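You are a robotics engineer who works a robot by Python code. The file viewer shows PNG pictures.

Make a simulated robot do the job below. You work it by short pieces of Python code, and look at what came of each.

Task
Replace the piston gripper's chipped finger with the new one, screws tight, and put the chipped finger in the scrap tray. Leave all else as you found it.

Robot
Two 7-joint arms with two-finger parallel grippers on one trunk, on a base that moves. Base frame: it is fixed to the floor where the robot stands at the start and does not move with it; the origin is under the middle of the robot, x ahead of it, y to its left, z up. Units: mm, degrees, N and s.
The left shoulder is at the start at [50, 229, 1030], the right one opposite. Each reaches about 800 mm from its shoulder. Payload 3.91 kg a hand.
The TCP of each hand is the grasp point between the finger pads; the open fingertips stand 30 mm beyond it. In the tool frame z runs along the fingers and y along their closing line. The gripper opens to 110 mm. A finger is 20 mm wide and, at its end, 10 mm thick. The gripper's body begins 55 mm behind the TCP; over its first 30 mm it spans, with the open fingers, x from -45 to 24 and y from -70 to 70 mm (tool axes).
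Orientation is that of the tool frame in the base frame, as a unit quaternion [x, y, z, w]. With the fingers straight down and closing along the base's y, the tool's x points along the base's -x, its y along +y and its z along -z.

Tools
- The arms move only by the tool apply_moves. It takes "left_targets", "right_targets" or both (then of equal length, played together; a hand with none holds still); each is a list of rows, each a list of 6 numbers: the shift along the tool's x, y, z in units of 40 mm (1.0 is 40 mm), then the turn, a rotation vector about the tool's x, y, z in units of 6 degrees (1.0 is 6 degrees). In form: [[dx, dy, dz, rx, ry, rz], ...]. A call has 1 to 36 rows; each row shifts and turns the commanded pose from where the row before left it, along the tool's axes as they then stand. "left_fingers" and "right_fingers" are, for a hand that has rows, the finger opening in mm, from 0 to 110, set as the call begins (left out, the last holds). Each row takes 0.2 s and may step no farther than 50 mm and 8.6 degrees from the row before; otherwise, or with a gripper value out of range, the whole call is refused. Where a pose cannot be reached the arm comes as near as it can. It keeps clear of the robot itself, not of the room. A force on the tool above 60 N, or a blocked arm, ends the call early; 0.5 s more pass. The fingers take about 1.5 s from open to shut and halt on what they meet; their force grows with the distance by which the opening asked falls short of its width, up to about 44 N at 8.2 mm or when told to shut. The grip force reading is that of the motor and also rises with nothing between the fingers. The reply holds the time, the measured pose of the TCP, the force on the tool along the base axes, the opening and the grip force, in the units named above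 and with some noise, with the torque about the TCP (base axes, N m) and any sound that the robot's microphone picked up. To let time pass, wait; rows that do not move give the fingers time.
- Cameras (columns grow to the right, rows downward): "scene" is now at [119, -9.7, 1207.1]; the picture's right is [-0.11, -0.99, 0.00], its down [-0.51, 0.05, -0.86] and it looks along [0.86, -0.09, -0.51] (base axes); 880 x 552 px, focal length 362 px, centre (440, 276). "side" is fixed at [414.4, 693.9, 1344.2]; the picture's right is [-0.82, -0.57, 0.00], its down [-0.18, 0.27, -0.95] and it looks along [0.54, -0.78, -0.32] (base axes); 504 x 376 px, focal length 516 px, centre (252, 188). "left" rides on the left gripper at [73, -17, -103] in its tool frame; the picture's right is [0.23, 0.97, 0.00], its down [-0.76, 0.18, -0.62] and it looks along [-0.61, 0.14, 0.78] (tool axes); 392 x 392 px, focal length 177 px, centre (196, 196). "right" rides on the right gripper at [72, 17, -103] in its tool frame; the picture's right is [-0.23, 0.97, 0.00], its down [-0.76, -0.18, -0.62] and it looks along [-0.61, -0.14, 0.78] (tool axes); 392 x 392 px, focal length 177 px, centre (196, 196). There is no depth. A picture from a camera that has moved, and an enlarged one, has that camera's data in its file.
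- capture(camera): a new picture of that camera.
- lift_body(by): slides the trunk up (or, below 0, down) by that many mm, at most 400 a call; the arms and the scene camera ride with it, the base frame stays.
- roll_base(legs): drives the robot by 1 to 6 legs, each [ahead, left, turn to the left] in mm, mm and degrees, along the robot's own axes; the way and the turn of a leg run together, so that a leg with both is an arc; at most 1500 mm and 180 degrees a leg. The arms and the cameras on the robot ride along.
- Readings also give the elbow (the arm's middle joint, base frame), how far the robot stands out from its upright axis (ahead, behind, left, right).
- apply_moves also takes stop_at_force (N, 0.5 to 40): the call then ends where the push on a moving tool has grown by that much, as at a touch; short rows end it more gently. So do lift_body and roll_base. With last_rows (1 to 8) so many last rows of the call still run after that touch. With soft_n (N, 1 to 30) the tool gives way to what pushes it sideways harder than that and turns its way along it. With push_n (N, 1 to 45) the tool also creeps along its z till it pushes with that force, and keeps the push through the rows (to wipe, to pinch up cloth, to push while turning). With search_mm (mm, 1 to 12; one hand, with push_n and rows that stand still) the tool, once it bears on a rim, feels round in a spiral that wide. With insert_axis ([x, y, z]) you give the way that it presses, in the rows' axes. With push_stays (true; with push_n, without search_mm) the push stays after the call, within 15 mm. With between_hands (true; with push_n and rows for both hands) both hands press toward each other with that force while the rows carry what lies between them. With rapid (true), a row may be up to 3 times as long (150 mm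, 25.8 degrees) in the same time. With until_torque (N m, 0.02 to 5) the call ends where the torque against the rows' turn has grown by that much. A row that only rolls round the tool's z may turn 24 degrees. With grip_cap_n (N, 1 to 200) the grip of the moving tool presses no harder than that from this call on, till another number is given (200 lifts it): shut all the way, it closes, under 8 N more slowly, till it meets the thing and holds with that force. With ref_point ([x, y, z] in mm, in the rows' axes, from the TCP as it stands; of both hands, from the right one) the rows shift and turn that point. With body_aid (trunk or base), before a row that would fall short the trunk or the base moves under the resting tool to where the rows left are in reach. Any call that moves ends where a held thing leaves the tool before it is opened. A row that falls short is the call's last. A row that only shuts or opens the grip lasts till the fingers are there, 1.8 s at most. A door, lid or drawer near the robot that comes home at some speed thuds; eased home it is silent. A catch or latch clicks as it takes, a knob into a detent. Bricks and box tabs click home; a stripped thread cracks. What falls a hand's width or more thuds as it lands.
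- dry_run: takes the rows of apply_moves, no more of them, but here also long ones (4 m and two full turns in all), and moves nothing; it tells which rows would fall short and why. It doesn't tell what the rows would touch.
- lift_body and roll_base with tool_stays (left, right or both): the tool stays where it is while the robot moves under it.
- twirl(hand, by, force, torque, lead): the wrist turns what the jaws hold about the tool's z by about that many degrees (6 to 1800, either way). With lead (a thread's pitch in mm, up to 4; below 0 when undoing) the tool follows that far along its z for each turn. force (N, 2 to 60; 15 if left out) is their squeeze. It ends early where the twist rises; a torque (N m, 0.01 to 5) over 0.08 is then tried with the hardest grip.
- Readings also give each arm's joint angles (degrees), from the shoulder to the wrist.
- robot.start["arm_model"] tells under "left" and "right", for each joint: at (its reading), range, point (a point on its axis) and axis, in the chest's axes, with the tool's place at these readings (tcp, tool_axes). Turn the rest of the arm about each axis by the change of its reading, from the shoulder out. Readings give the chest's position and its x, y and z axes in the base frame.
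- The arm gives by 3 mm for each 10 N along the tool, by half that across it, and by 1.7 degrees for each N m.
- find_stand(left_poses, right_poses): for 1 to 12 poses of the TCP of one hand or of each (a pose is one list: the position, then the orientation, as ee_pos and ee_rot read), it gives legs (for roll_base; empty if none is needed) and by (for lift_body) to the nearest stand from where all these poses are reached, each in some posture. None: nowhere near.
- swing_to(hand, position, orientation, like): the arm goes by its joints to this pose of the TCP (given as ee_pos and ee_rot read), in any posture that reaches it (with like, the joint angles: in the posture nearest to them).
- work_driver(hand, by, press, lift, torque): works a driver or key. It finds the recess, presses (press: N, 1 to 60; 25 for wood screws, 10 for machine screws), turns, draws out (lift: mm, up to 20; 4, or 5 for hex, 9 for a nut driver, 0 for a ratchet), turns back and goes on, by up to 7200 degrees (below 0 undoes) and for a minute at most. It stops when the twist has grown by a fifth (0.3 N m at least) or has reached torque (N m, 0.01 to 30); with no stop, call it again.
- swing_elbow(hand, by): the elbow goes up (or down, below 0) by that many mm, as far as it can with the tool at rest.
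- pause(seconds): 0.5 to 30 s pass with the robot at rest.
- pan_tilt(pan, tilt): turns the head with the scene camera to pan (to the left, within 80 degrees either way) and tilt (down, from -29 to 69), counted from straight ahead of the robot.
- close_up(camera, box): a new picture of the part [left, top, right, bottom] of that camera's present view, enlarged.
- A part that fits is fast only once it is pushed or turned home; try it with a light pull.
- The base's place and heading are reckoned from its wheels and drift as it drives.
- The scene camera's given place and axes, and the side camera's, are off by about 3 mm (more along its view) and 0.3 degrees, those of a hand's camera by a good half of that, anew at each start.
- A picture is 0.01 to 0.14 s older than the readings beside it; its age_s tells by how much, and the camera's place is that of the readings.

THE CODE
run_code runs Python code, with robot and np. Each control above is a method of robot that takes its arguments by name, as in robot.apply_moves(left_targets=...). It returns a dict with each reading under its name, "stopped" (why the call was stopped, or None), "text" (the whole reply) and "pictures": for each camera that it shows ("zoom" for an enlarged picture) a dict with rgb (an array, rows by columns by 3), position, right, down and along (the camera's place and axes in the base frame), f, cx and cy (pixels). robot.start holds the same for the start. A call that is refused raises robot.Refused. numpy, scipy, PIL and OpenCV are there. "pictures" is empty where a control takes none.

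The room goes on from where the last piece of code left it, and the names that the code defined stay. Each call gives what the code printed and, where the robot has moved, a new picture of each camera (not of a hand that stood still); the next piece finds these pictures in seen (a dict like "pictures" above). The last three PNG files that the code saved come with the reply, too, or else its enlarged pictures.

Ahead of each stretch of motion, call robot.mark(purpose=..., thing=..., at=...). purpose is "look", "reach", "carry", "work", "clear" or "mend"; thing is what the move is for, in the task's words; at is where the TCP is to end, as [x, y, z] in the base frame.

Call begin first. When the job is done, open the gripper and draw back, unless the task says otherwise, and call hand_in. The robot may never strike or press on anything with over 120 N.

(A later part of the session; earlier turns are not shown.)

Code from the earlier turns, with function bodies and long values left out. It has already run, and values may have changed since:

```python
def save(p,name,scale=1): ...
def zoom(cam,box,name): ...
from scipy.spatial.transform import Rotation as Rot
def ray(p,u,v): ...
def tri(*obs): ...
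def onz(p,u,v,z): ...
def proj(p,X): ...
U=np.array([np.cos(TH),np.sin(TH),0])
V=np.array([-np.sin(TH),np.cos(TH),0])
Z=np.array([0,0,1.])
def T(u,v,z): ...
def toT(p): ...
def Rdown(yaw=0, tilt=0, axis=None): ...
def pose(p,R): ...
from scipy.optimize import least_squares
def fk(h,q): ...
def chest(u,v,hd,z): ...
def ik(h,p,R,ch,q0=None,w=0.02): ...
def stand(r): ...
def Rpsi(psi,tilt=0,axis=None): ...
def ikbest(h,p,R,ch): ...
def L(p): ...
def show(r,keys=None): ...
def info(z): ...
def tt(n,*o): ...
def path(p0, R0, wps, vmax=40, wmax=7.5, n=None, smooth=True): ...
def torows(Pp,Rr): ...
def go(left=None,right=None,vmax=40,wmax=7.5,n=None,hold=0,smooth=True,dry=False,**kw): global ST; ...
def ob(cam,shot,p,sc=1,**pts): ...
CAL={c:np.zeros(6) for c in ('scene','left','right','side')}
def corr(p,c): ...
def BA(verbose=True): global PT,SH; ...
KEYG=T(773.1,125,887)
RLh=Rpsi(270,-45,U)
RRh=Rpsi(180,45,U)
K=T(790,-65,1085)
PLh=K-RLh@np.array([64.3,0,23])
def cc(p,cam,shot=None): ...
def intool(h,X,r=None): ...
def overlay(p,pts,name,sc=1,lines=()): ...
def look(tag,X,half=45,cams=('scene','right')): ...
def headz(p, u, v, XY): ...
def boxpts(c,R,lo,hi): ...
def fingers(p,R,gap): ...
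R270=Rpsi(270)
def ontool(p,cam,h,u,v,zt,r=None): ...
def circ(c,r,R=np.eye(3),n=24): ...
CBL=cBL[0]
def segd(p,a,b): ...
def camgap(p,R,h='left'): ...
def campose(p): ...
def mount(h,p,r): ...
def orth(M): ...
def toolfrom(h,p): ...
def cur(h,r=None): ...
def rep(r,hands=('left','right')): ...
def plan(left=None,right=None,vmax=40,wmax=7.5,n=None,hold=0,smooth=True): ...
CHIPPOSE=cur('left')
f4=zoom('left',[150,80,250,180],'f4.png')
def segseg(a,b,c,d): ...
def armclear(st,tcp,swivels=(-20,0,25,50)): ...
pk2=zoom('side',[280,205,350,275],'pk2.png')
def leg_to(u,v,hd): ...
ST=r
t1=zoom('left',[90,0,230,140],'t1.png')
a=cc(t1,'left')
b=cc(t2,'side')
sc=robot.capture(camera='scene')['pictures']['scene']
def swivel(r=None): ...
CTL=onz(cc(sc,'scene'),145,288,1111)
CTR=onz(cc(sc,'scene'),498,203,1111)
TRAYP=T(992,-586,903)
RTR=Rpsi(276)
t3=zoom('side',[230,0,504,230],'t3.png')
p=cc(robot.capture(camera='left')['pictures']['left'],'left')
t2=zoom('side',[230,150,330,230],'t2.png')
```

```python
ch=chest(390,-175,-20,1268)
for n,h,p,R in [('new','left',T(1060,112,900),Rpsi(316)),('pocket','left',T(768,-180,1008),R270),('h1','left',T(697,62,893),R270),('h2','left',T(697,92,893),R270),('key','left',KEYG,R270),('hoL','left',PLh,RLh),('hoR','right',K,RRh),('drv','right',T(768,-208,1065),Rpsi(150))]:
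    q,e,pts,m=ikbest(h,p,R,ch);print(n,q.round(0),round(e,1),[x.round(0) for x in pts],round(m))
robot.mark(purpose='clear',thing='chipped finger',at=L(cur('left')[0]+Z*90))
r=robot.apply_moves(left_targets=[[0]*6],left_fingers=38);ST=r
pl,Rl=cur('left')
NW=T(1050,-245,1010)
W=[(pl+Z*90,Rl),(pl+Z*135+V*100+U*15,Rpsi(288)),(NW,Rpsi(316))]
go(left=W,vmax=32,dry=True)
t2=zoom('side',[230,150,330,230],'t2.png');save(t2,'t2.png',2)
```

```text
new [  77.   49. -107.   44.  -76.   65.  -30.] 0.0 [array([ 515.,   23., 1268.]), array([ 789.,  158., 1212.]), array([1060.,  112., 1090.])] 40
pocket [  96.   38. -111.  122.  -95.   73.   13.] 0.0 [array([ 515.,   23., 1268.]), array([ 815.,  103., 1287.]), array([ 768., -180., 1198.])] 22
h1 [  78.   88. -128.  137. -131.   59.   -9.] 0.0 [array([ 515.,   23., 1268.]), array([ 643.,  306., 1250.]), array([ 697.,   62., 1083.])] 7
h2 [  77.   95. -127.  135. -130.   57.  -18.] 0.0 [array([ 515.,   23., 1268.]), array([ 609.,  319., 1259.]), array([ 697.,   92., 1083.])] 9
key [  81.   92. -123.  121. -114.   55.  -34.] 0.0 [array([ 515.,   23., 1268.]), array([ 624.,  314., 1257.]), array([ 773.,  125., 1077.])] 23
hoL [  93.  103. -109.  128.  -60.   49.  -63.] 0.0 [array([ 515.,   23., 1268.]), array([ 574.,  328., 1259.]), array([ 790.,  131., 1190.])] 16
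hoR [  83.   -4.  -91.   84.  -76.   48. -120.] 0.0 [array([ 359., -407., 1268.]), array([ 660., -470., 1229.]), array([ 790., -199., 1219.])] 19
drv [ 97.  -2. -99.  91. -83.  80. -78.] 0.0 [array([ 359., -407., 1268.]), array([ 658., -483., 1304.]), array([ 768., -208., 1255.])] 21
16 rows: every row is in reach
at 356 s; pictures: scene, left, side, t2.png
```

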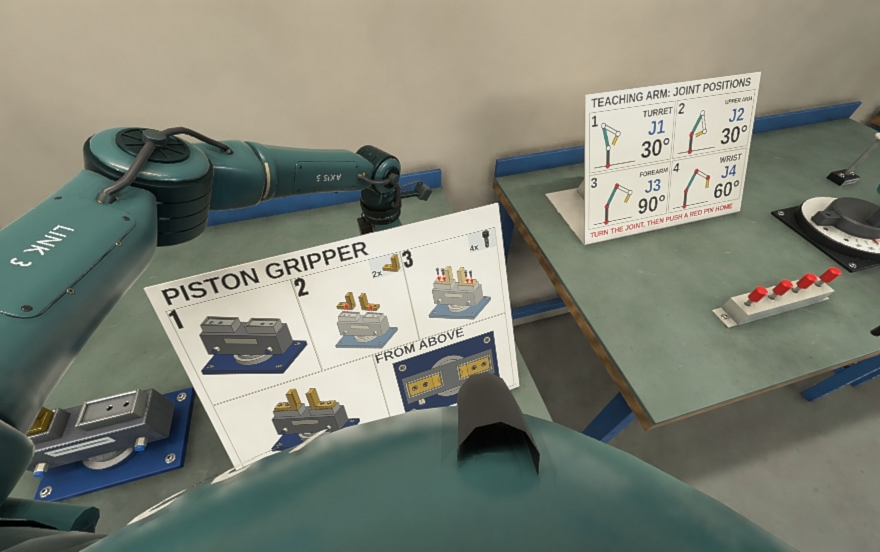

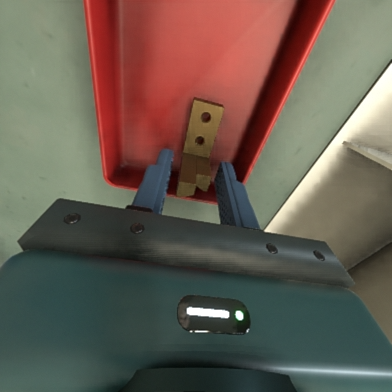

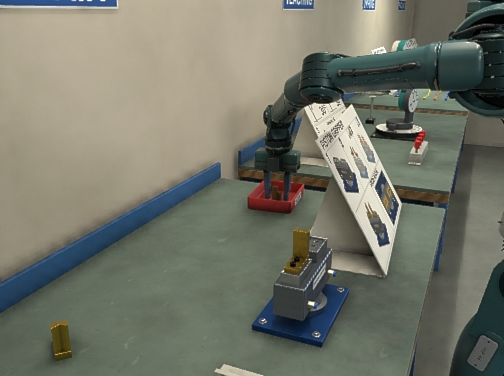

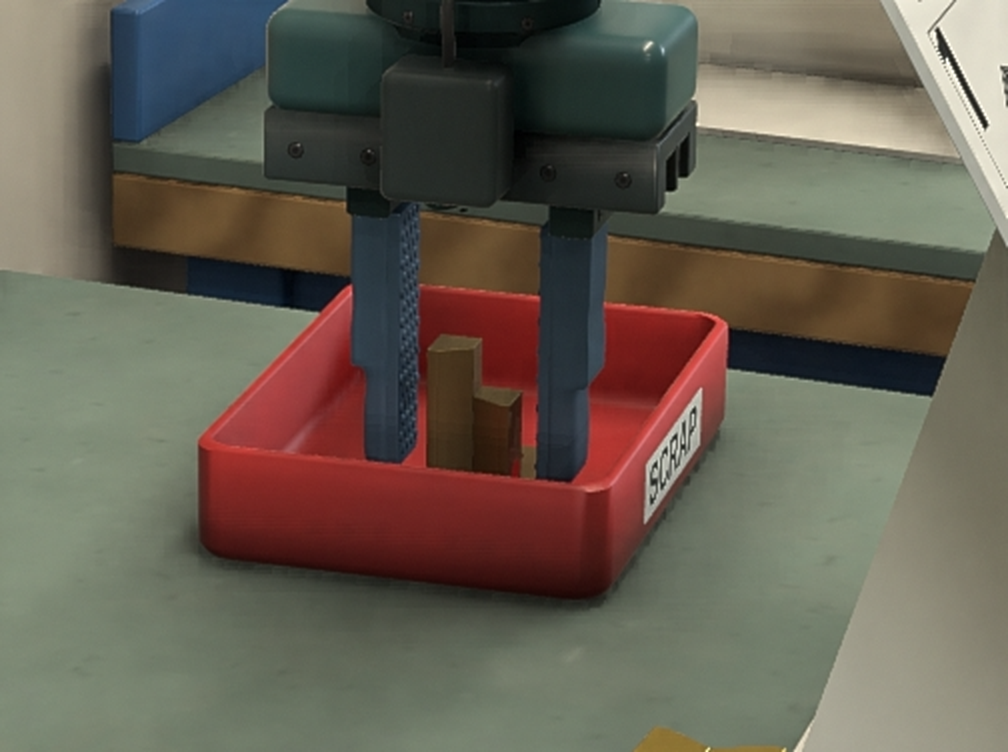

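```python
robot.mark(purpose='reach',thing='new finger',at=L(T(1060,112,901)))
r=go(left=W,vmax=32)
hd=ST['robot x, y, heading'][2]-11
lg=leg_to(388,-175,hd);print(lg)
r=robot.roll_base(legs=[lg]);ST=r;rep(r);print(r['robot x, y, heading'],toT(r['robot x, y, heading'][:2]+[0]))
n3=look('n3',T(1075,100,870),45,('scene','left'))
```

```text
left T [1050.15 -245.9  1010.08] lean [-0.04 -0.1 ] psi 316.0 F [-0.1 -0.8 -1.4] M [-0.02, -0.03, -0.01] gap 38.4 gf 0.1
   q [98.8, 56.2, -120.5, 61.2, -73.8, 72.6, -22.5] elbow [ 775. -160. 1285.]
stopped: None | clock 360.0 | chest [ 389.2 -523.8 1267.1]
  > stops so far: 2
[-120.5, 329.1, 0.0]
left T [1055.34   93.16 1010.1 ] lean [-0.12 -0.05] psi 315.9 F [ 0.6 -0.  -0.2] M [-0.01, 0.03, 0.0] gap 38.4 gf 0.0
   q [98.9, 56.1, -120.5, 61.3, -73.9, 72.5, -22.5] elbow [ 779.  182. 1286.]
right T [ 548.25 -573.1  1267.32] lean [-0.06 -0.31] psi 129.8 F [-1.   0.6 -0.7] M [0.02, 0.0, -0.02] gap 4.0 gf 44.2
   q [125.7, 76.7, -85.6, 126.7, -58.0, 115.3, -92.5] elbow [ 324. -720. 1324.]
stopped: None | clock 363.5 | chest [ 392.5 -182.4 1267.4]
  > stops so far: 2
[419.5, -105.2, -9.3] [ 391.72 -183.31    0.  ]
at 364 s; pictures: scene, right, left, side, n3_scene.png, n3_left.png
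```

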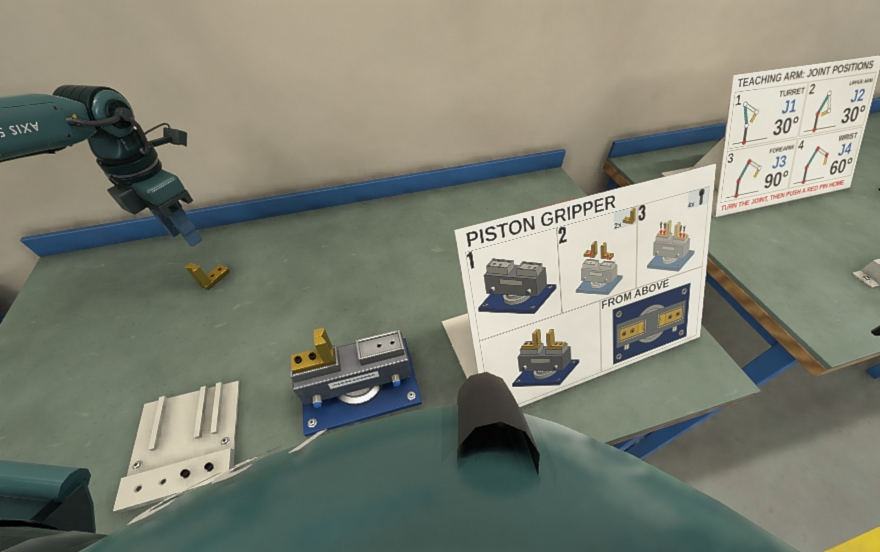

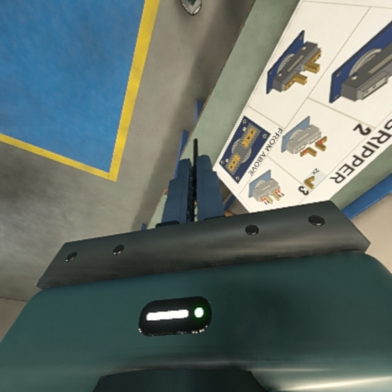

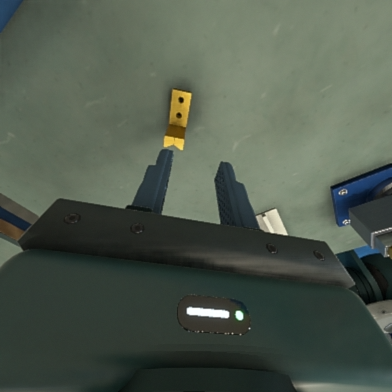

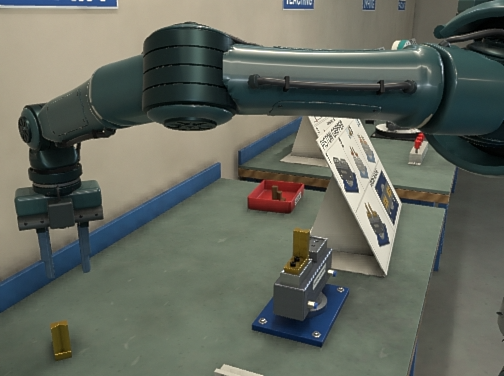

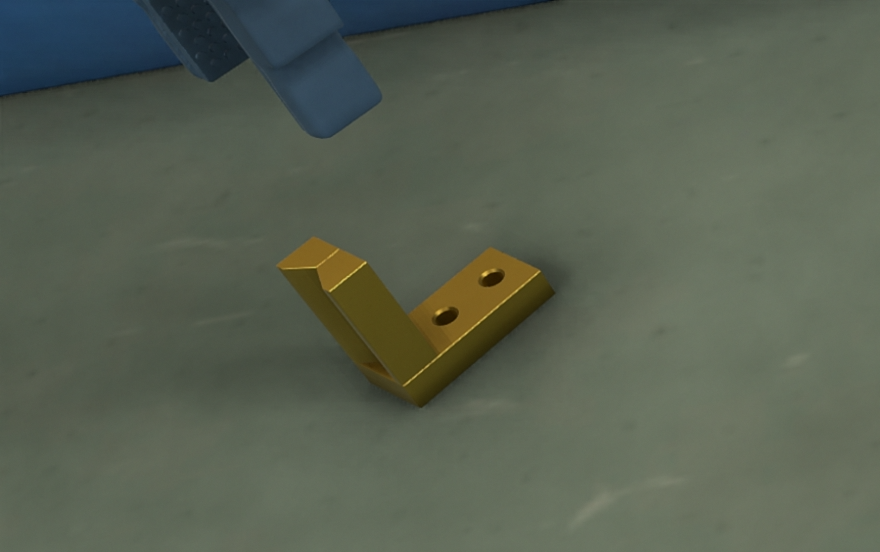

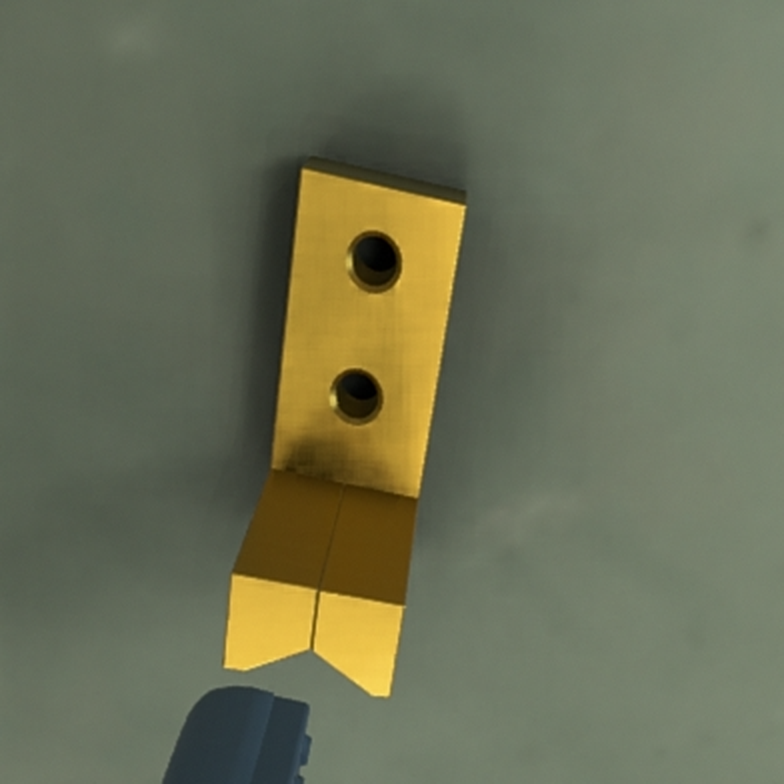

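```python
BA(False);print({c:CAL[c].round(2) for c in CAL});print({n:toT(PT[n]).round(1) for n in ('hI','hO','tI','tO','rFL','rFR','sI','sO','cBO','fFO','fBO','nC','nF')})
a=cc(n3['scene'],'scene');b=cc(n3['left'],'left');N={}
for n,s,l in (('A',(279,266),(223,667)),('B',(331,292),(390,696)),('C',(367,262),(404,606)),('D',(314,237),(233,573)),('hI',(445,316),(356.5,396)),('hO',(491,278),(374.5,262)),('F1',(540,270),(466,206)),('F2',(491,248),(302,168))):
    N[n],e=tri((a,*s),(b,l[0]/2,l[1]/2));print(n,toT(N[n]).round(1),e)
d=(N['F1']+N['F2'])/2-(N['A']+N['B'])/2;d[2]=0;d/=np.linalg.norm(d);psiN=np.degrees(np.arctan2(d@V,d@U))%360
d2=N['hO']-N['hI'];print(psiN,np.degrees(np.arctan2(d2@V,d2@U))%360)
print('chipped in tool',[ (CHIPPOSE[1].T@(PT[n]-CHIPPOSE[0])).round(1) for n in ('hI','hO','cBO','fFO')])
```

```text
{'scene': array([-1.8 , -0.26, -1.36,  0.27, -0.1 , -0.08]), 'left': array([ 0.41, -0.31, -0.64, -0.34,  0.21, -0.  ]), 'right': array([-0.67, -0.7 , -0.85,  0.05,  0.07, -0.1 ]), 'side': array([ 2.53,  1.76,  0.92,  0.09, -0.08, -0.17])}
{'hI': array([ 767.7, -198.2,  966.6]), 'hO': array([ 767.7, -217.3,  966.6]), 'tI': array([ 768. , -198.3,  954.1]), 'tO': array([ 768.1, -217.5,  953.9]), 'rFL': array([ 751.6, -167.5,  958.9]), 'rFR': array([ 752. , -231.3,  957.8]), 'sI': array([ 767.8, -198.2,  971.9]), 'sO': array([ 767.8, -217. ,  972. ]), 'cBO': array([ 779.3, -185.1, 1012.6]), 'fFO': array([ 756.1, -226.8,  966.4]), 'fBO': array([ 779.5, -227. ,  966.4]), 'nC': array([1056. ,  100.3,  905.9]), 'nF': array([1046. ,  109.5,  848.9])}
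A [1062.5  134.2  904.5] [0.2, 0.2]
B [1046.5  116.5  904.6] [0.49, 0.49]
C [1056.7  107.5  904.9] [0.57, 0.57]
D [1072.5  125.2  904.7] [0.64, 0.64]
hI [1074.4  107.4  859.1] [0.8, 0.8]
hO [1088.3   94.7  859.1] [0.87, 0.87]
F1 [1087.6   79.2  859.4] [0.8, 0.8]
F2 [1103.6   96.9  858.4] [0.73, 0.73]
317.7425771099567 317.6767846554326
chipped in tool [array([18.3,  0.5, 40.5]), array([37.4,  0.5, 40.6]), array([  5.2, -11.1,  -5.5]), array([46.9, 12.1, 40.8])]
at 364 s; pictures: none, as the robot has not moved
```

```python
RN=Rpsi(317.7);GN=N['hI']-d*18.3+Z*41
print(toT(GN))
robot.mark(purpose='reach',thing='new finger',at=L(GN))
go(left=[(GN+Z*50,RN),(GN,RN)],vmax=18,dry=True)
r=go(left=[(GN+Z*55,RN),(GN,RN)],vmax=18)
pl,Rl=cur('left');print(Rl.T@(N['hI']-pl),Rl.T@(N['hO']-pl))
n4=zoom('left',[150,80,250,180],'n4.png');save(n4,'n4.png',2)
```

```text
[1060.82  119.73  900.15]
8 rows: every row is in reach
left T [1059.97  121.81  901.69] lean [-0.17 -0.01] psi 317.8 F [-0.6  0.3 -0.2] M [-0.02, 0.01, -0.03] gap 38.4 gf 0.1
   q [80.8, 49.9, -117.3, 44.6, -68.2, 62.4, -31.4] elbow [ 792.  152. 1224.]
stopped: None | clock 365.6 | chest [ 393.  -182.7 1267.3]
  > stops so far: 2
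[20.41  0.88 42.5 ] [39.31  0.91 42.5 ]
at 366 s; pictures: scene, left, side, n4.png
```

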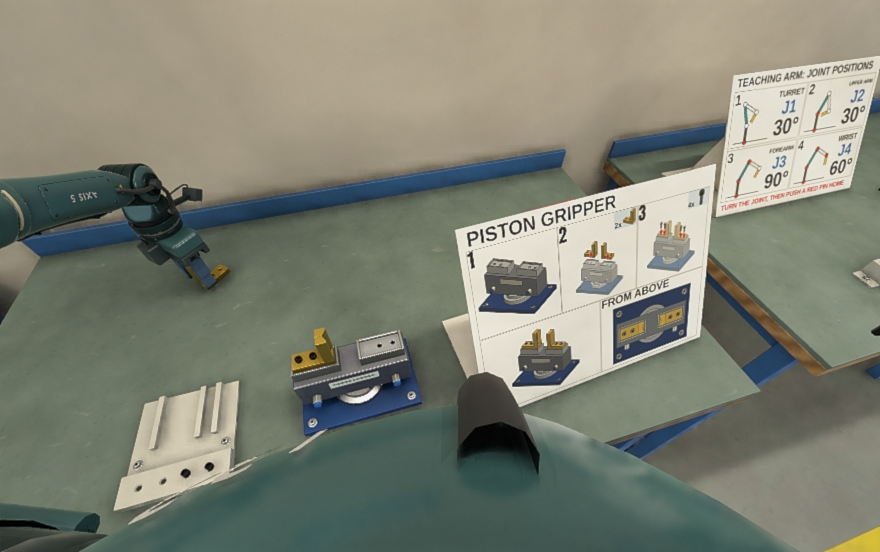

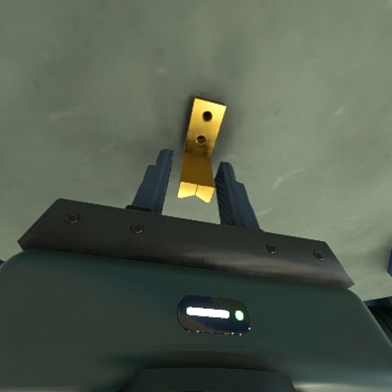

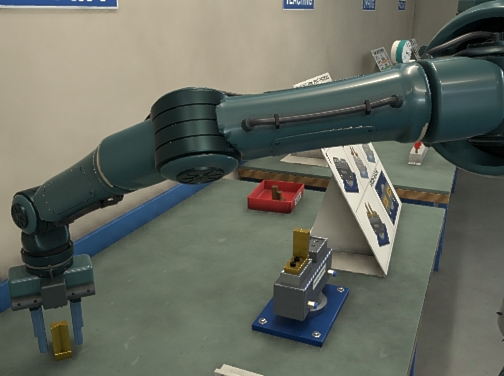

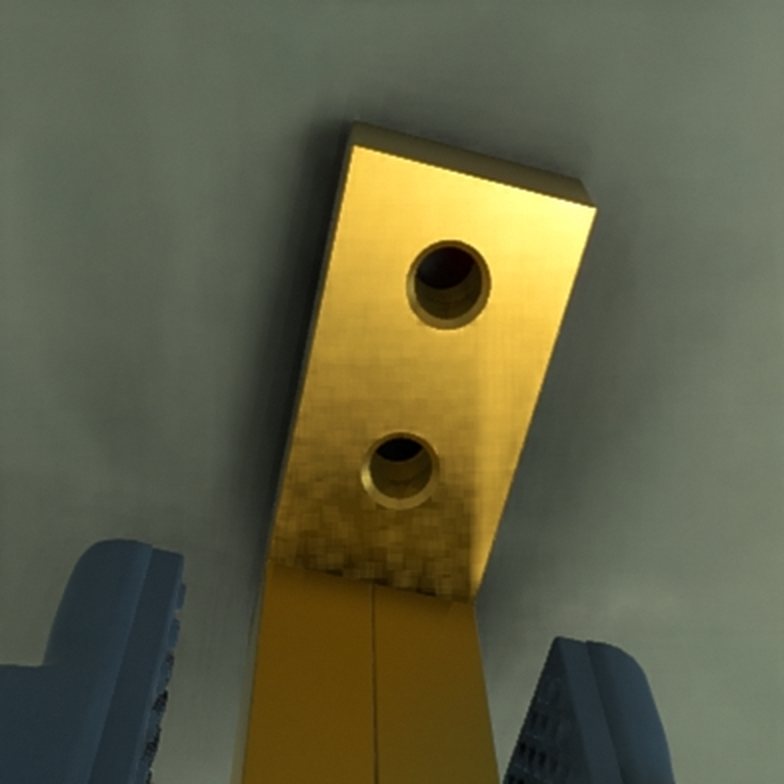

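```python
r=robot.apply_moves(left_targets=[[0]*6],left_fingers=0,grip_cap_n=200);ST=r;rep(r,['left'])
NEWPOSE=cur('left')
n5=zoom('left',[150,80,250,180],'n5.png');save(n5,'n5.png',2)
p1=zoom('scene',[285,315,425,403],'p1.png')
p2=zoom('scene',[108,420,250,512],'p2.png')
```

```text
left T [1059.9   121.66  901.56] lean [-0.15 -0.01] psi 317.8 F [ 0.9 -0.1 -0.9] M [0.02, -0.01, -0.06] gap 23.8 gf 43.9
   q [80.8, 49.9, -117.3, 44.7, -68.2, 62.4, -31.3] elbow [ 792.  152. 1224.]
stopped: None | clock 366.3 | chest [ 393.  -182.7 1267.3]
  > stops so far: 2
at 366 s; pictures: scene, left, side, n5.png, p1.png, p2.png
```

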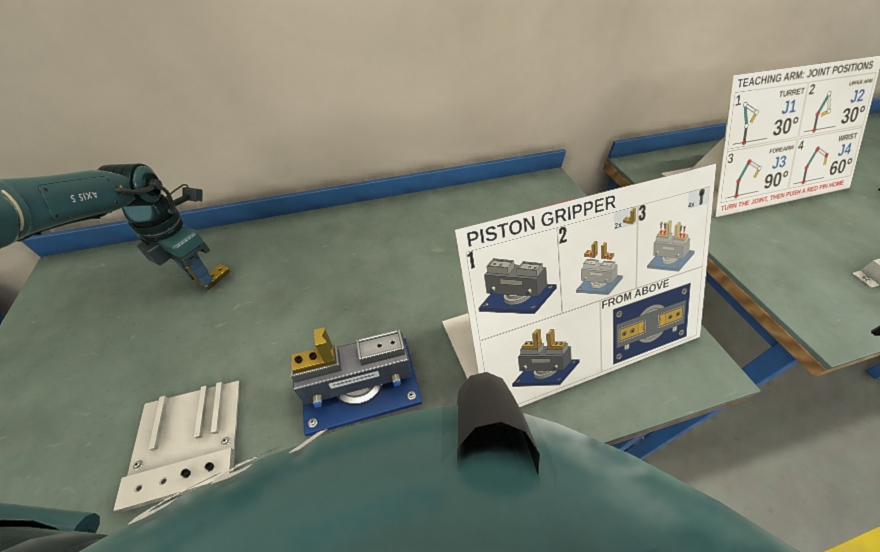

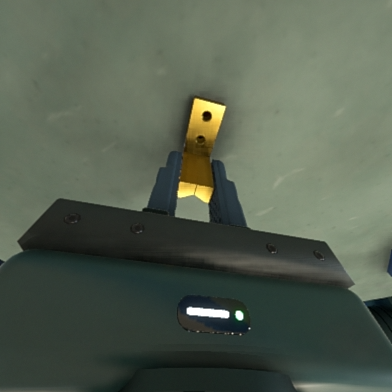

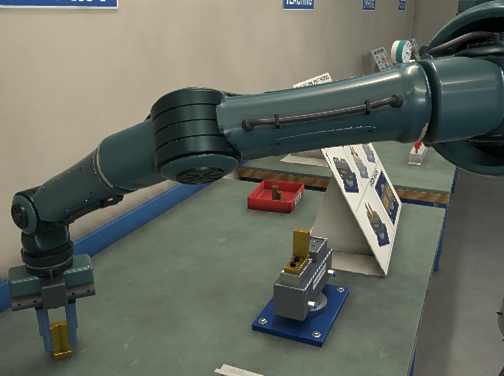

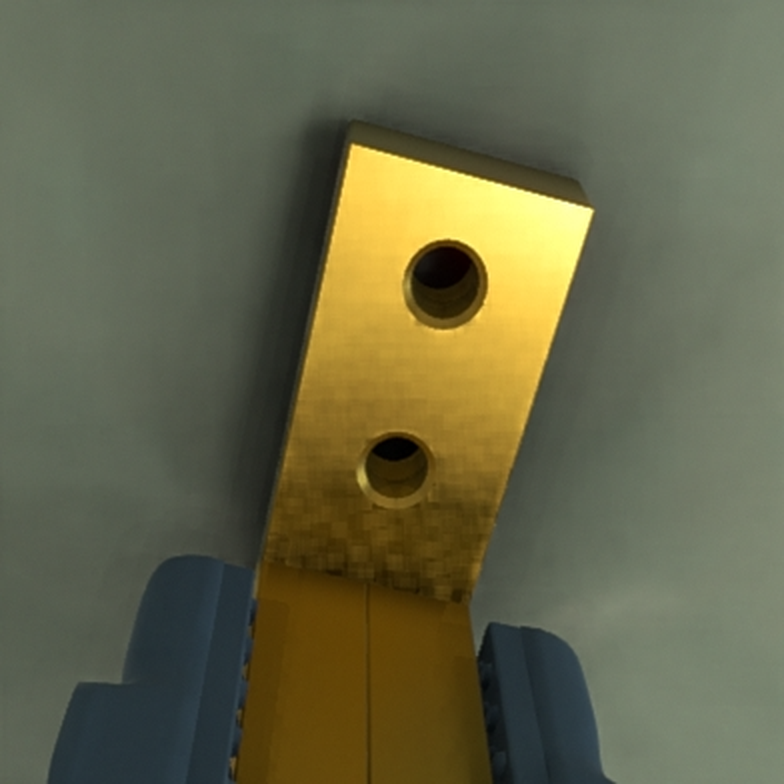

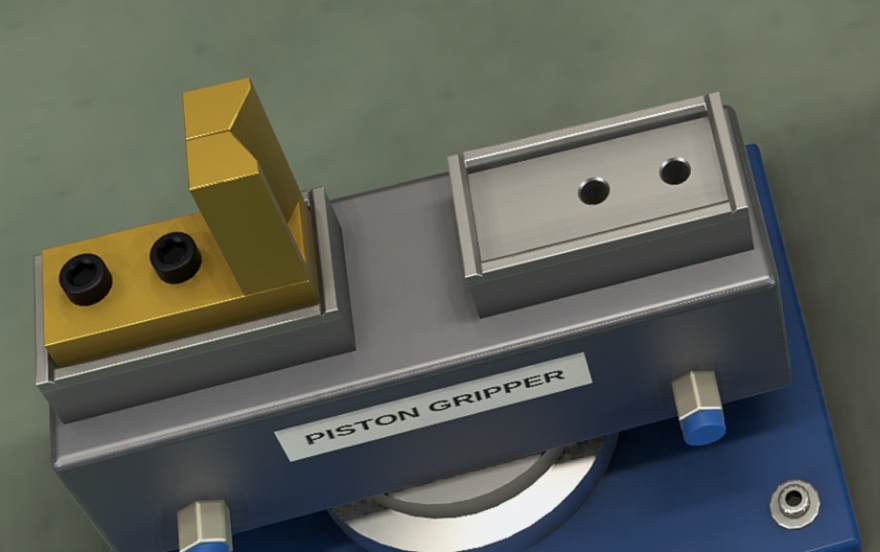

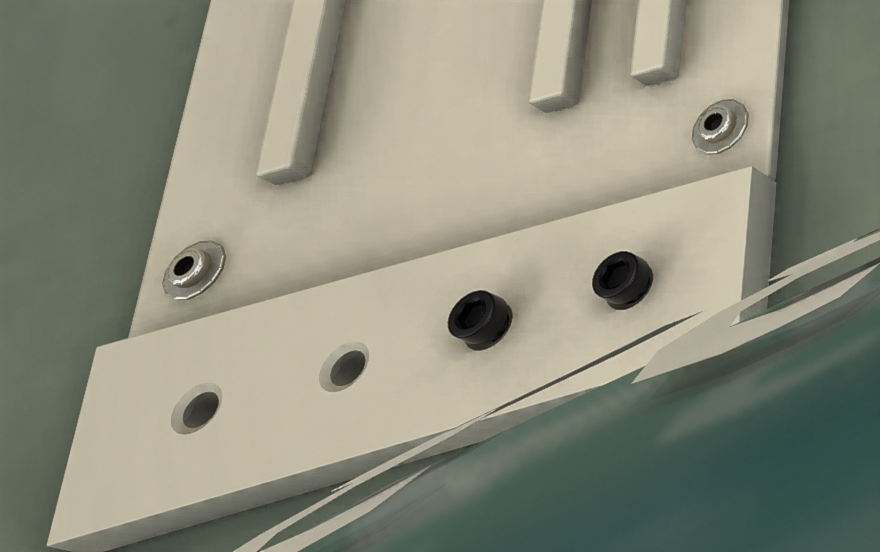

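```python
RO=[]
def ro(cam,p,sc=1,**pts):
    for n,(u,v) in pts.items(): RO.append((cc(p,cam),n,u/sc,v/sc))
ro('scene',p1,tI=(594,190),tO=(675,170.5),lI=(174,254),lO=(83,276),t1=(260,174),t2=(191,190),t3=(183,93),t4=(249,78),rFL=(466,277),rFR=(747,208))
ro('scene',p2,h3=(344,367),h4=(196.5,408),bR=(712.5,121),bL=(183.5,265),blkBR=(752,167),rib1=(275,170),rib2=(550,97),rib3=(650,71))
C0=T(768,-100,0)
def xf(x,P_): return Rot.from_rotvec(Z*np.radians(x[2])).apply(P_-C0)+C0+np.array([x[0],x[1],0])
def reloc():
    global XF
    f=lambda x:np.ravel([proj(p,xf(x,PT[n]))-[u,v] for p,n,u,v in RO])
    s=least_squares(f,np.zeros(3),loss='soft_l1',f_scale=2);XF=s.x
    print('shift',toT([s.x[0],s.x[1],0]),'turn',s.x[2],'rms',np.sqrt(np.mean(s.fun**2)),[(o[1],e.round(1)) for o,e in zip(RO,s.fun.reshape(-1,2)) if np.abs(e).max()>2])
def W_(n): return xf(XF,PT[n])
reloc()
print([toT(W_(n)).round(1) for n in ('nA','nB','nC','nD','tI','tO')])
for n,uv in (('I',(396,470)),('O',(445.5,284))): print(ontool(n5,'left','left',uv[0]/2,uv[1]/2,42.2))
```

```text
shift [0.84 2.85 0.  ] turn 0.7230522317385488 rms 1.3619383747901834 [('lI', array([-2.4, -1.7])), ('lO', array([-1.1, -3. ])), ('t1', array([-2.2, -1.5])), ('t2', array([-2.1,  0.7])), ('bR', array([2.1, 0.4])), ('bL', array([2.1, 0.3])), ('rib1', array([ 3.6, -0.1]))]
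[array([1060.1,  133.3,  905.7]), array([1044.1,  115.9,  906.1]), array([1054.3,  106.8,  905.9]), array([1070.1,  124.3,  906. ]), array([ 770. , -195.5,  954.1]), array([ 770.4, -214.7,  953.9])]
[19.15  0.44 42.2 ]
[38.54  0.59 42.2 ]
at 366 s; pictures: none, as the robot has not moved
```

```python
RF=Rpsi(270+XF[2])
HT=np.array([28.8,0.5,53.3])       # middle between the holes, at the foot's underside, in the tool
PMID=(W_('tI')+W_('tO'))/2;PMID[2]=954.8
PSEAT=PMID-RF@HT;print(toT(PSEAT))
robot.mark(purpose='carry',thing='new finger',at=L(PSEAT))
pl,Rl=cur('left')
W=[(pl+Z*55,Rl),(T(850,-130,1080),Rpsi(278)),(PSEAT+Z*60,RF),(PSEAT+Z*12,RF)]
print(np.array([toT(x) for x in path(pl,Rl,W,32)[0]]).round(0).tolist())
go(left=W,vmax=32,dry=True)
r=go(left=W,vmax=32)
q1=zoom('left',[150,60,260,170],'q1.png');save(q1,'q1.png',2)
q2=look('q2',PMID+Z*10,32,('scene',))
q3=zoom('side',[285,205,345,265],'q3.png');save(q3,'q3.png',2)
```

```text
[ 770.36 -176.27 1008.1 ]
[[1060.0, 122.0, 902.0], [1060.0, 122.0, 918.0], [1058.0, 119.0, 939.0], [1048.0, 108.0, 959.0], [1032.0, 88.0, 973.0], [1013.0, 66.0, 984.0], [995.0, 43.0, 995.0], [976.0, 21.0, 1006.0], [957.0, -1.0, 1017.0], [939.0, -24.0, 1028.0], [920.0, -46.0, 1039.0], [901.0, -69.0, 1050.0], [882.0, -91.0, 1061.0], [863.0, -113.0, 1071.0], [841.0, -133.0, 1076.0], [816.0, -150.0, 1075.0], [791.0, -164.0, 1069.0], [775.0, -173.0, 1055.0], [770.0, -176.0, 1036.0], [770.0, -176.0, 1020.0]]
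19 rows: every row is in reach
left T [ 768.38 -177.2  1019.14] lean [ 0.19 -0.08] psi 270.5 F [ 0.1 -0.7 -2.4] M [-0.01, 0.01, 0.0] gap 23.7 gf 44.4
   q [104.3, 38.6, -118.3, 124.4, -91.6, 68.0, 14.2] elbow [ 815.   95. 1322.]
stopped: None | clock 370.6 | chest [ 392.1 -182.4 1268.6]
  > stops so far: 2
at 371 s; pictures: scene, left, side, q1.png, q2_scene.png, q3.png
```

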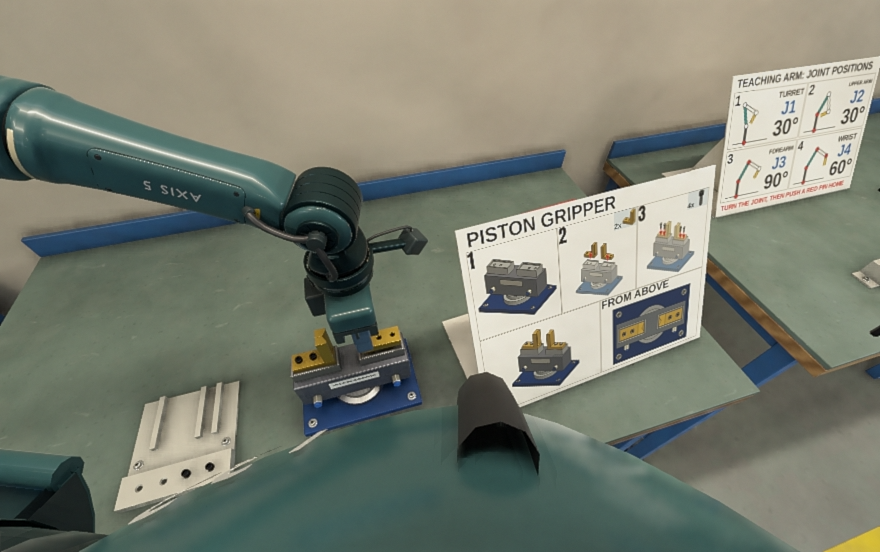

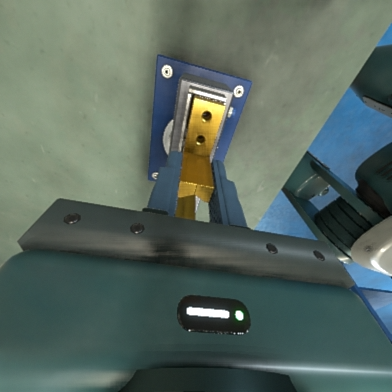

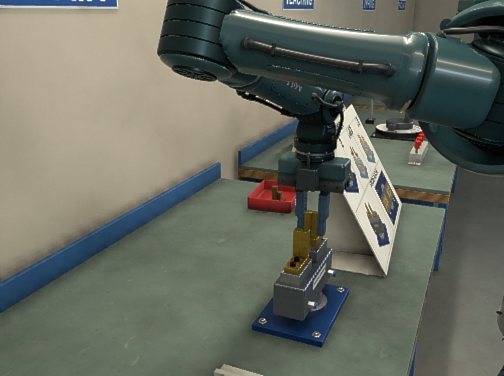

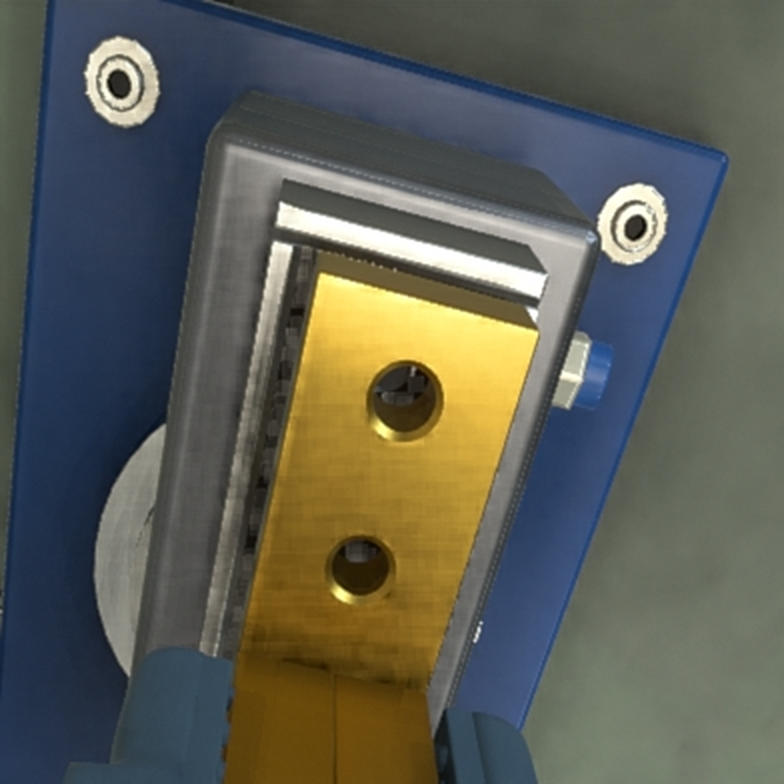

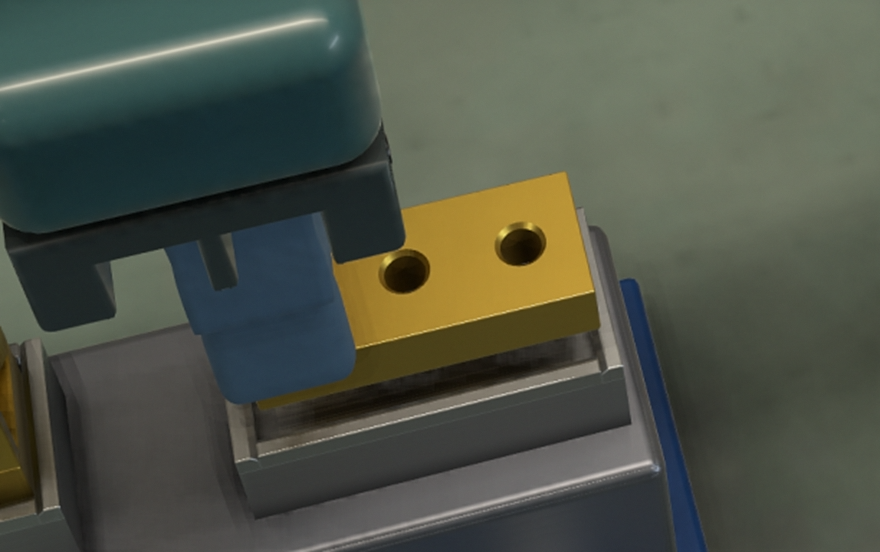

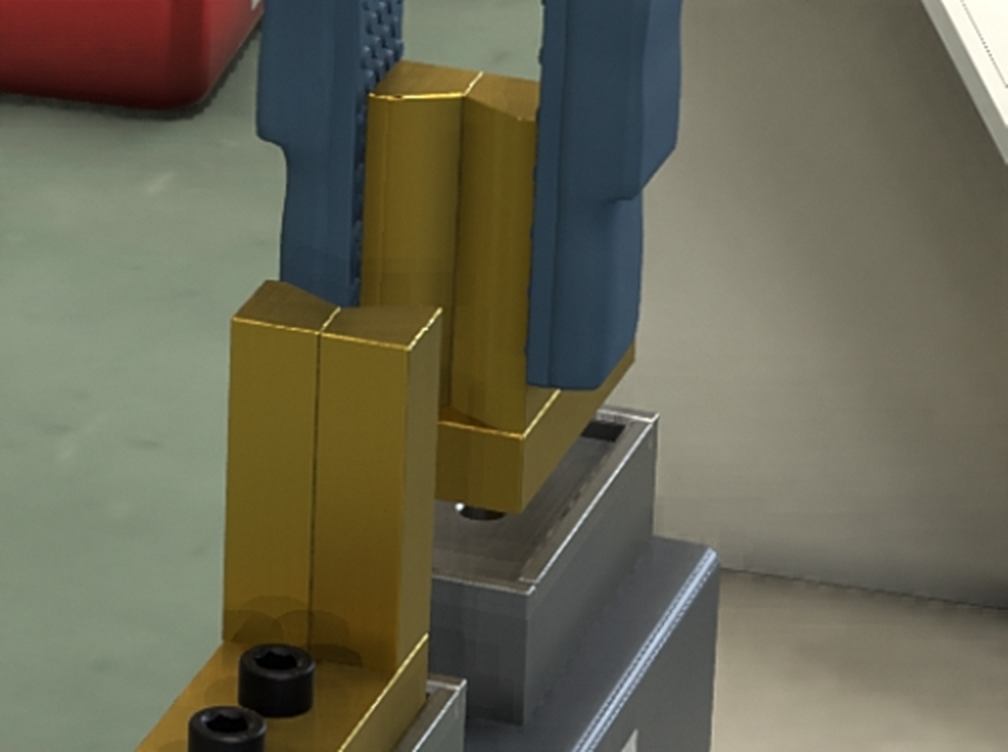

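```python
A=cc(f4,'left');B=cc(q1,'left')
ds=[]
for (a,b,z) in (((312,85),(279,203),958.4),((626,163),(546,275),958.4),((310,110),(277,225),958.4),((621,192),(541,303),958.4),((307,127),(273,241),958.4),((715,101),(635,226),864),((250,11),(225,141),943),((675,118),(591,236),943)):
    pa=onz(A,a[0]/2,a[1]/2,z);pb=onz(B,b[0]/2,b[1]/2,z);print(toT(pa).round(1),'resid vs reloc',toT(pb-xf(XF,pa)).round(2));ds.append(pb-xf(XF,pa))
dloc=np.mean(ds[:5],0)
oI=xf(XF,onz(A,394/2,477/2,966.2))+dloc;oO=xf(XF,onz(A,442/2,295/2,966.2))+dloc
pl,Rl=cur('left');zt=pl[2]-42.0
nI=onz(B,361/2,569/2,zt);nO=onz(B,404.5/2,401/2,zt)
print('target',toT(oI),toT(oO),'now',toT(nI),toT(nO))
dxy=(oI+oO-nI-nO)/2;dxy[2]=0;print('dxy',toT(dxy),'yaw',np.degrees(np.arctan2((oO-oI)@V,(oO-oI)@U)-np.arctan2((nO-nI)@V,(nO-nI)@U)))
a=cc(q2['scene'],'scene');print('scene check',toT(onz(a,404,271,zt)),toT(onz(a,520.5,243.5,zt)),'pocket holes',toT(onz(cc(p1,'scene'),594,190,954.8)),toT(onz(cc(p1,'scene'),675,170.5,954.8)))
print('tri',toT(tri((a,404,271),(B,361/2,569/2))[0]),toT(tri((a,520.5,243.5),(B,404.5/2,401/2))[0]),zt)
```

```text
[ 784.  -231.2  958.4] resid vs reloc [-0.93  0.01  0.  ]
[ 752.6 -231.7  958.4] resid vs reloc [-1.09  0.63  0.  ]
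[ 783.7 -229.1  958.4] resid vs reloc [-0.89  0.08  0.  ]
[ 752.1 -229.2  958.4] resid vs reloc [-1.08  0.97  0.  ]
[ 783.7 -227.6  958.4] resid vs reloc [-0.75  0.26  0.  ]
[ 721.8 -229.5  864. ] resid vs reloc [-1.2   0.37  0.  ]
[ 791.4 -233.9  943. ] resid vs reloc [-0.7  0.   0. ]
[ 745.7 -234.8  943. ] resid vs reloc [-1.15  0.4   0.  ]
target [ 769.1  -195.51  966.2 ] [ 769.22 -214.45  966.2 ] now [ 768.18 -196.62  977.14] [ 768.31 -215.81  977.14]
dxy [0.91 1.23 0.  ] yaw -0.03707648735546562
scene check [ 770.05 -197.4   977.14] [ 770.17 -216.54  977.14] pocket holes [ 770.   -195.69  954.8 ] [ 770.14 -214.56  954.8 ]
tri [ 768.48 -197.51  979.62] [ 768.6  -216.46  979.69] 977.1366285148263
at 371 s; pictures: none, as the robot has not moved
```

```python
pl,Rl=cur('left')
PT_XY=pl+T(0.7,1.45,0);RF=Rpsi(270.55)
r=go(left=[(PT_XY-Z*4,RF)],n=2)
pl2,_=cur('left');e=PT_XY-pl2;e[2]=0;print('left to correct',toT(e))
tg=PT_XY.copy();tg[2]=1005.5
rows=torows(np.array([pl2,pl2+e-Z*1.2,pl2+e-Z*3.5,pl2+e-Z*6,tg]),np.array([_]+[RF]*4))
r=robot.apply_moves(left_targets=rows,stop_at_force=6);ST=r;rep(r,['left'])
q4=zoom('left',[150,80,250,180],'q4.png');save(q4,'q4.png',2)
q5=look('q5',PMID+Z*10,32,('scene',))
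q6=zoom('side',[285,205,345,265],'q6.png');save(q6,'q6.png',2)
```

```text
left T [ 769.98 -174.7  1014.24] lean [ 0.14 -0.09] psi 270.5 F [ 0.   0.1 -2. ] M [0.01, 0.0, -0.03] gap 23.7 gf 44.2
   q [103.9, 38.8, -118.7, 124.3, -92.3, 67.7, 14.1] elbow [ 813.  100. 1319.]
stopped: None | clock 371.3 | chest [ 392.2 -182.4 1268.6]
  > stops so far: 2
left to correct [-0.9  -1.05  0.  ]
left T [ 769.75 -175.27 1009.98] lean [-0.09  0.12] psi 270.9 F [-0.4 -0.5 -2. ] M [0.04, 0.02, -0.01] gap 23.7 gf 43.7
   q [103.1, 38.5, -118.8, 123.7, -92.6, 67.5, 14.3] elbow [ 816.   97. 1319.]
stopped: stopped in row 4 (left hand): the force on the tool changed by as much as was asked; the commanded pose now lies on the row's line, as far along as the tool got | clock 372.8 | chest [ 392.  -182.3 1268.5]
  > stops so far: 2
  > stopped in row 4 (left hand): the force on the tool changed by as much as was asked; the commanded pose now lies on the row's line, as far along as the tool got
at 373 s; pictures: scene, left, side, q4.png, q5_scene.png, q6.png
```

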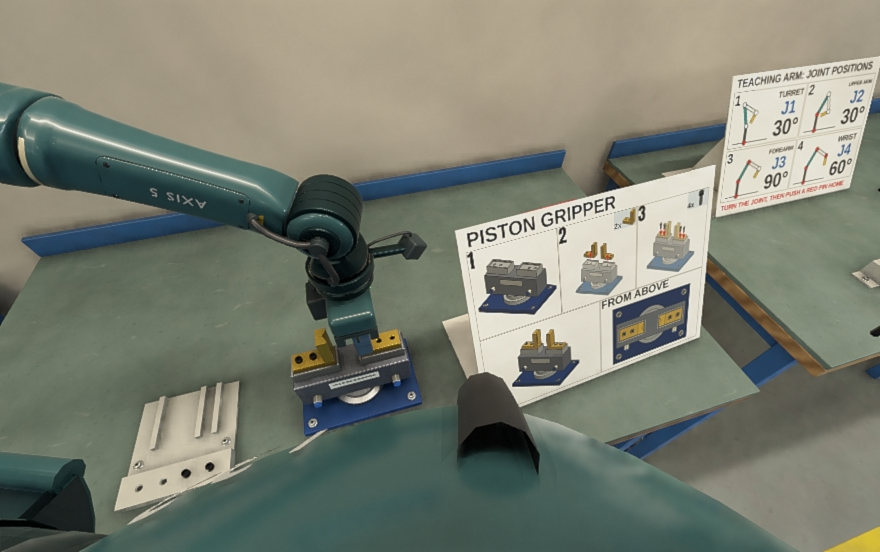

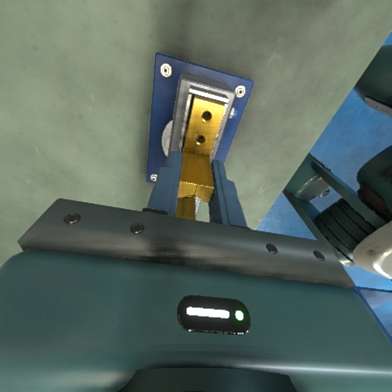

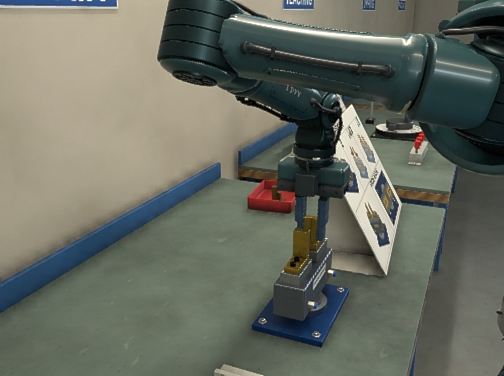

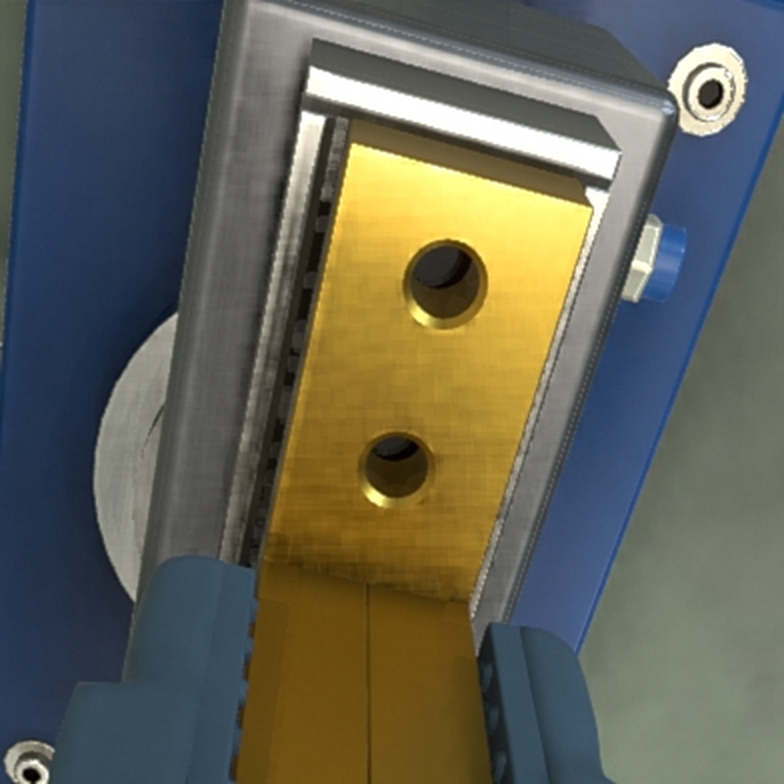

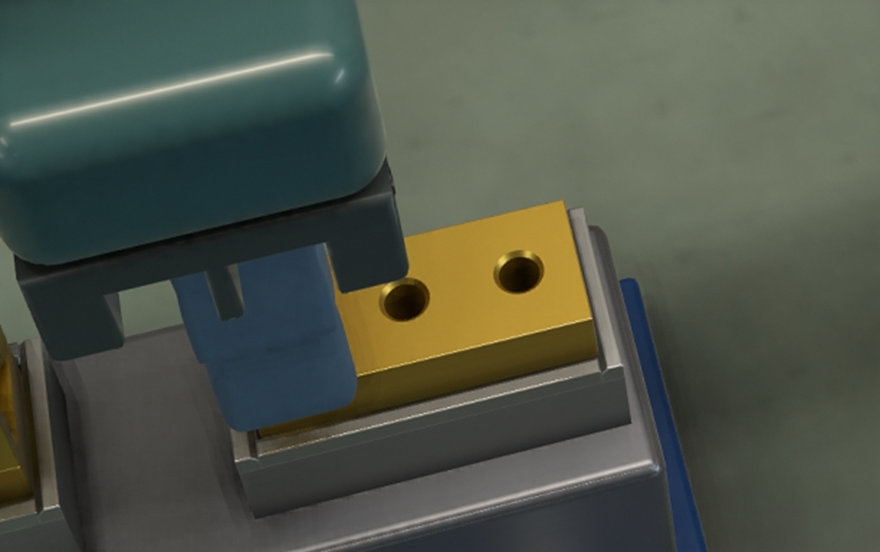

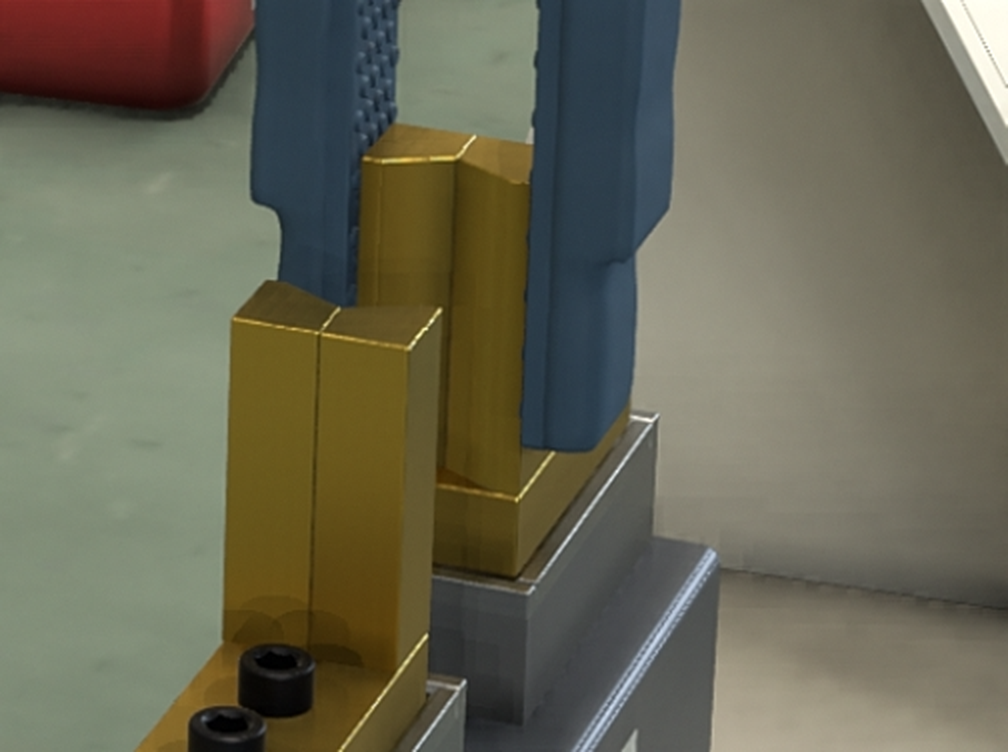

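```python
B=cc(q4,'left');a=cc(q5['scene'],'scene');pl,Rl=cur('left')
for n,s,l in (('I',(404,299),(397,470)),('O',(519,272),(445.5,284)),('FO',(592,320),(593,208)),('BO',(563,201),(351,143))):
    x,e=tri((a,*s),(B,l[0]/2,l[1]/2));print(n,toT(x),e,Rl.T@(x-pl))
print('rim FR',toT(tri((a,623,367),(B,621/2,151/2))[0]),'rim BR',toT(tri((a,582,208),(B,308/2,66/2))[0]))
for dz in (39.5,40.5,42):
    ds=[onz(B,b[0]/2,b[1]/2,958.4)-xf(XF,onz(A,a_[0]/2,a_[1]/2,958.4)) for a_,b in (((312,85),(308,66)),((626,163),(621,151)),((310,110),(306,94)),((621,192),(615,181)),((307,127),(303,110)))]
    dloc=np.mean(ds,0);oI=xf(XF,onz(A,394/2,477/2,966.2))+dloc;oO=xf(XF,onz(A,442/2,295/2,966.2))+dloc
    nI=onz(B,397/2,470/2,pl[2]-dz);nO=onz(B,445.5/2,284/2,pl[2]-dz)
    sI_=onz(a,404,299,pl[2]-dz);sO_=onz(a,519,272,pl[2]-dz)
    print(dz,'left:',toT(oI-nI)[:2],toT(oO-nO)[:2],'scene:',toT(onz(cc(p1,'scene'),594,190,954.8)-sI_)[:2],toT(onz(cc(p1,'scene'),675,170.5,954.8)-sO_)[:2],'hole spacing',np.linalg.norm(nI-nO),np.linalg.norm(oI-oO))
sd=cc(q6,'side');print('side: foot top corner',toT(tri((sd,517/2,500/2),(cc(pk2,'side'),517/2,500/2))[0]) if 0 else '',[headz(sd,u/2,v/2,T(756,-171.4,0)) for u,v in ((517,500),(515,575))],headz(sd,528/2,592/2,PT['rFL']))
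```

```text
I [ 769.5  -195.86  970.1 ] [0.62, 0.62] [20.66  0.5  39.84]
O [ 769.73 -214.85  969.7 ] [0.65, 0.65] [39.66  0.56 40.2 ]
FO [ 758.03 -224.68  969.13] [0.68, 0.68] [49.3  12.4  40.76]
BO [ 781.58 -224.4   969.14] [0.67, 0.67] [ 49.39 -11.15  40.71]
rim FR [ 754.76 -228.27  957.58] rim BR [ 786.75 -227.71  957.47]
39.5 left: [0.53 0.68] [0.41 0.74] scene: [1.09 0.73] [1.17 0.89] hole spacing 19.007180659680557 18.943026175749697
40.5 left: [0.66 0.31] [0.54 0.5 ] scene: [0.48 0.7 ] [0.55 0.9 ] hole spacing 19.14044934284567 18.943026175749697
42 left: [ 0.85 -0.26] [0.73 0.14] scene: [-0.44  0.65] [-0.36  0.91] hole spacing 19.34035236759339 18.943026175749697
side: foot top corner  [(np.float64(969.4149054894979), np.float64(0.6852099241588177)), (np.float64(958.2771747835372), np.float64(0.8854403156219391))] (np.float64(958.257108049454), np.float64(0.43901546549355747))
at 373 s; pictures: none, as the robot has not moved
```

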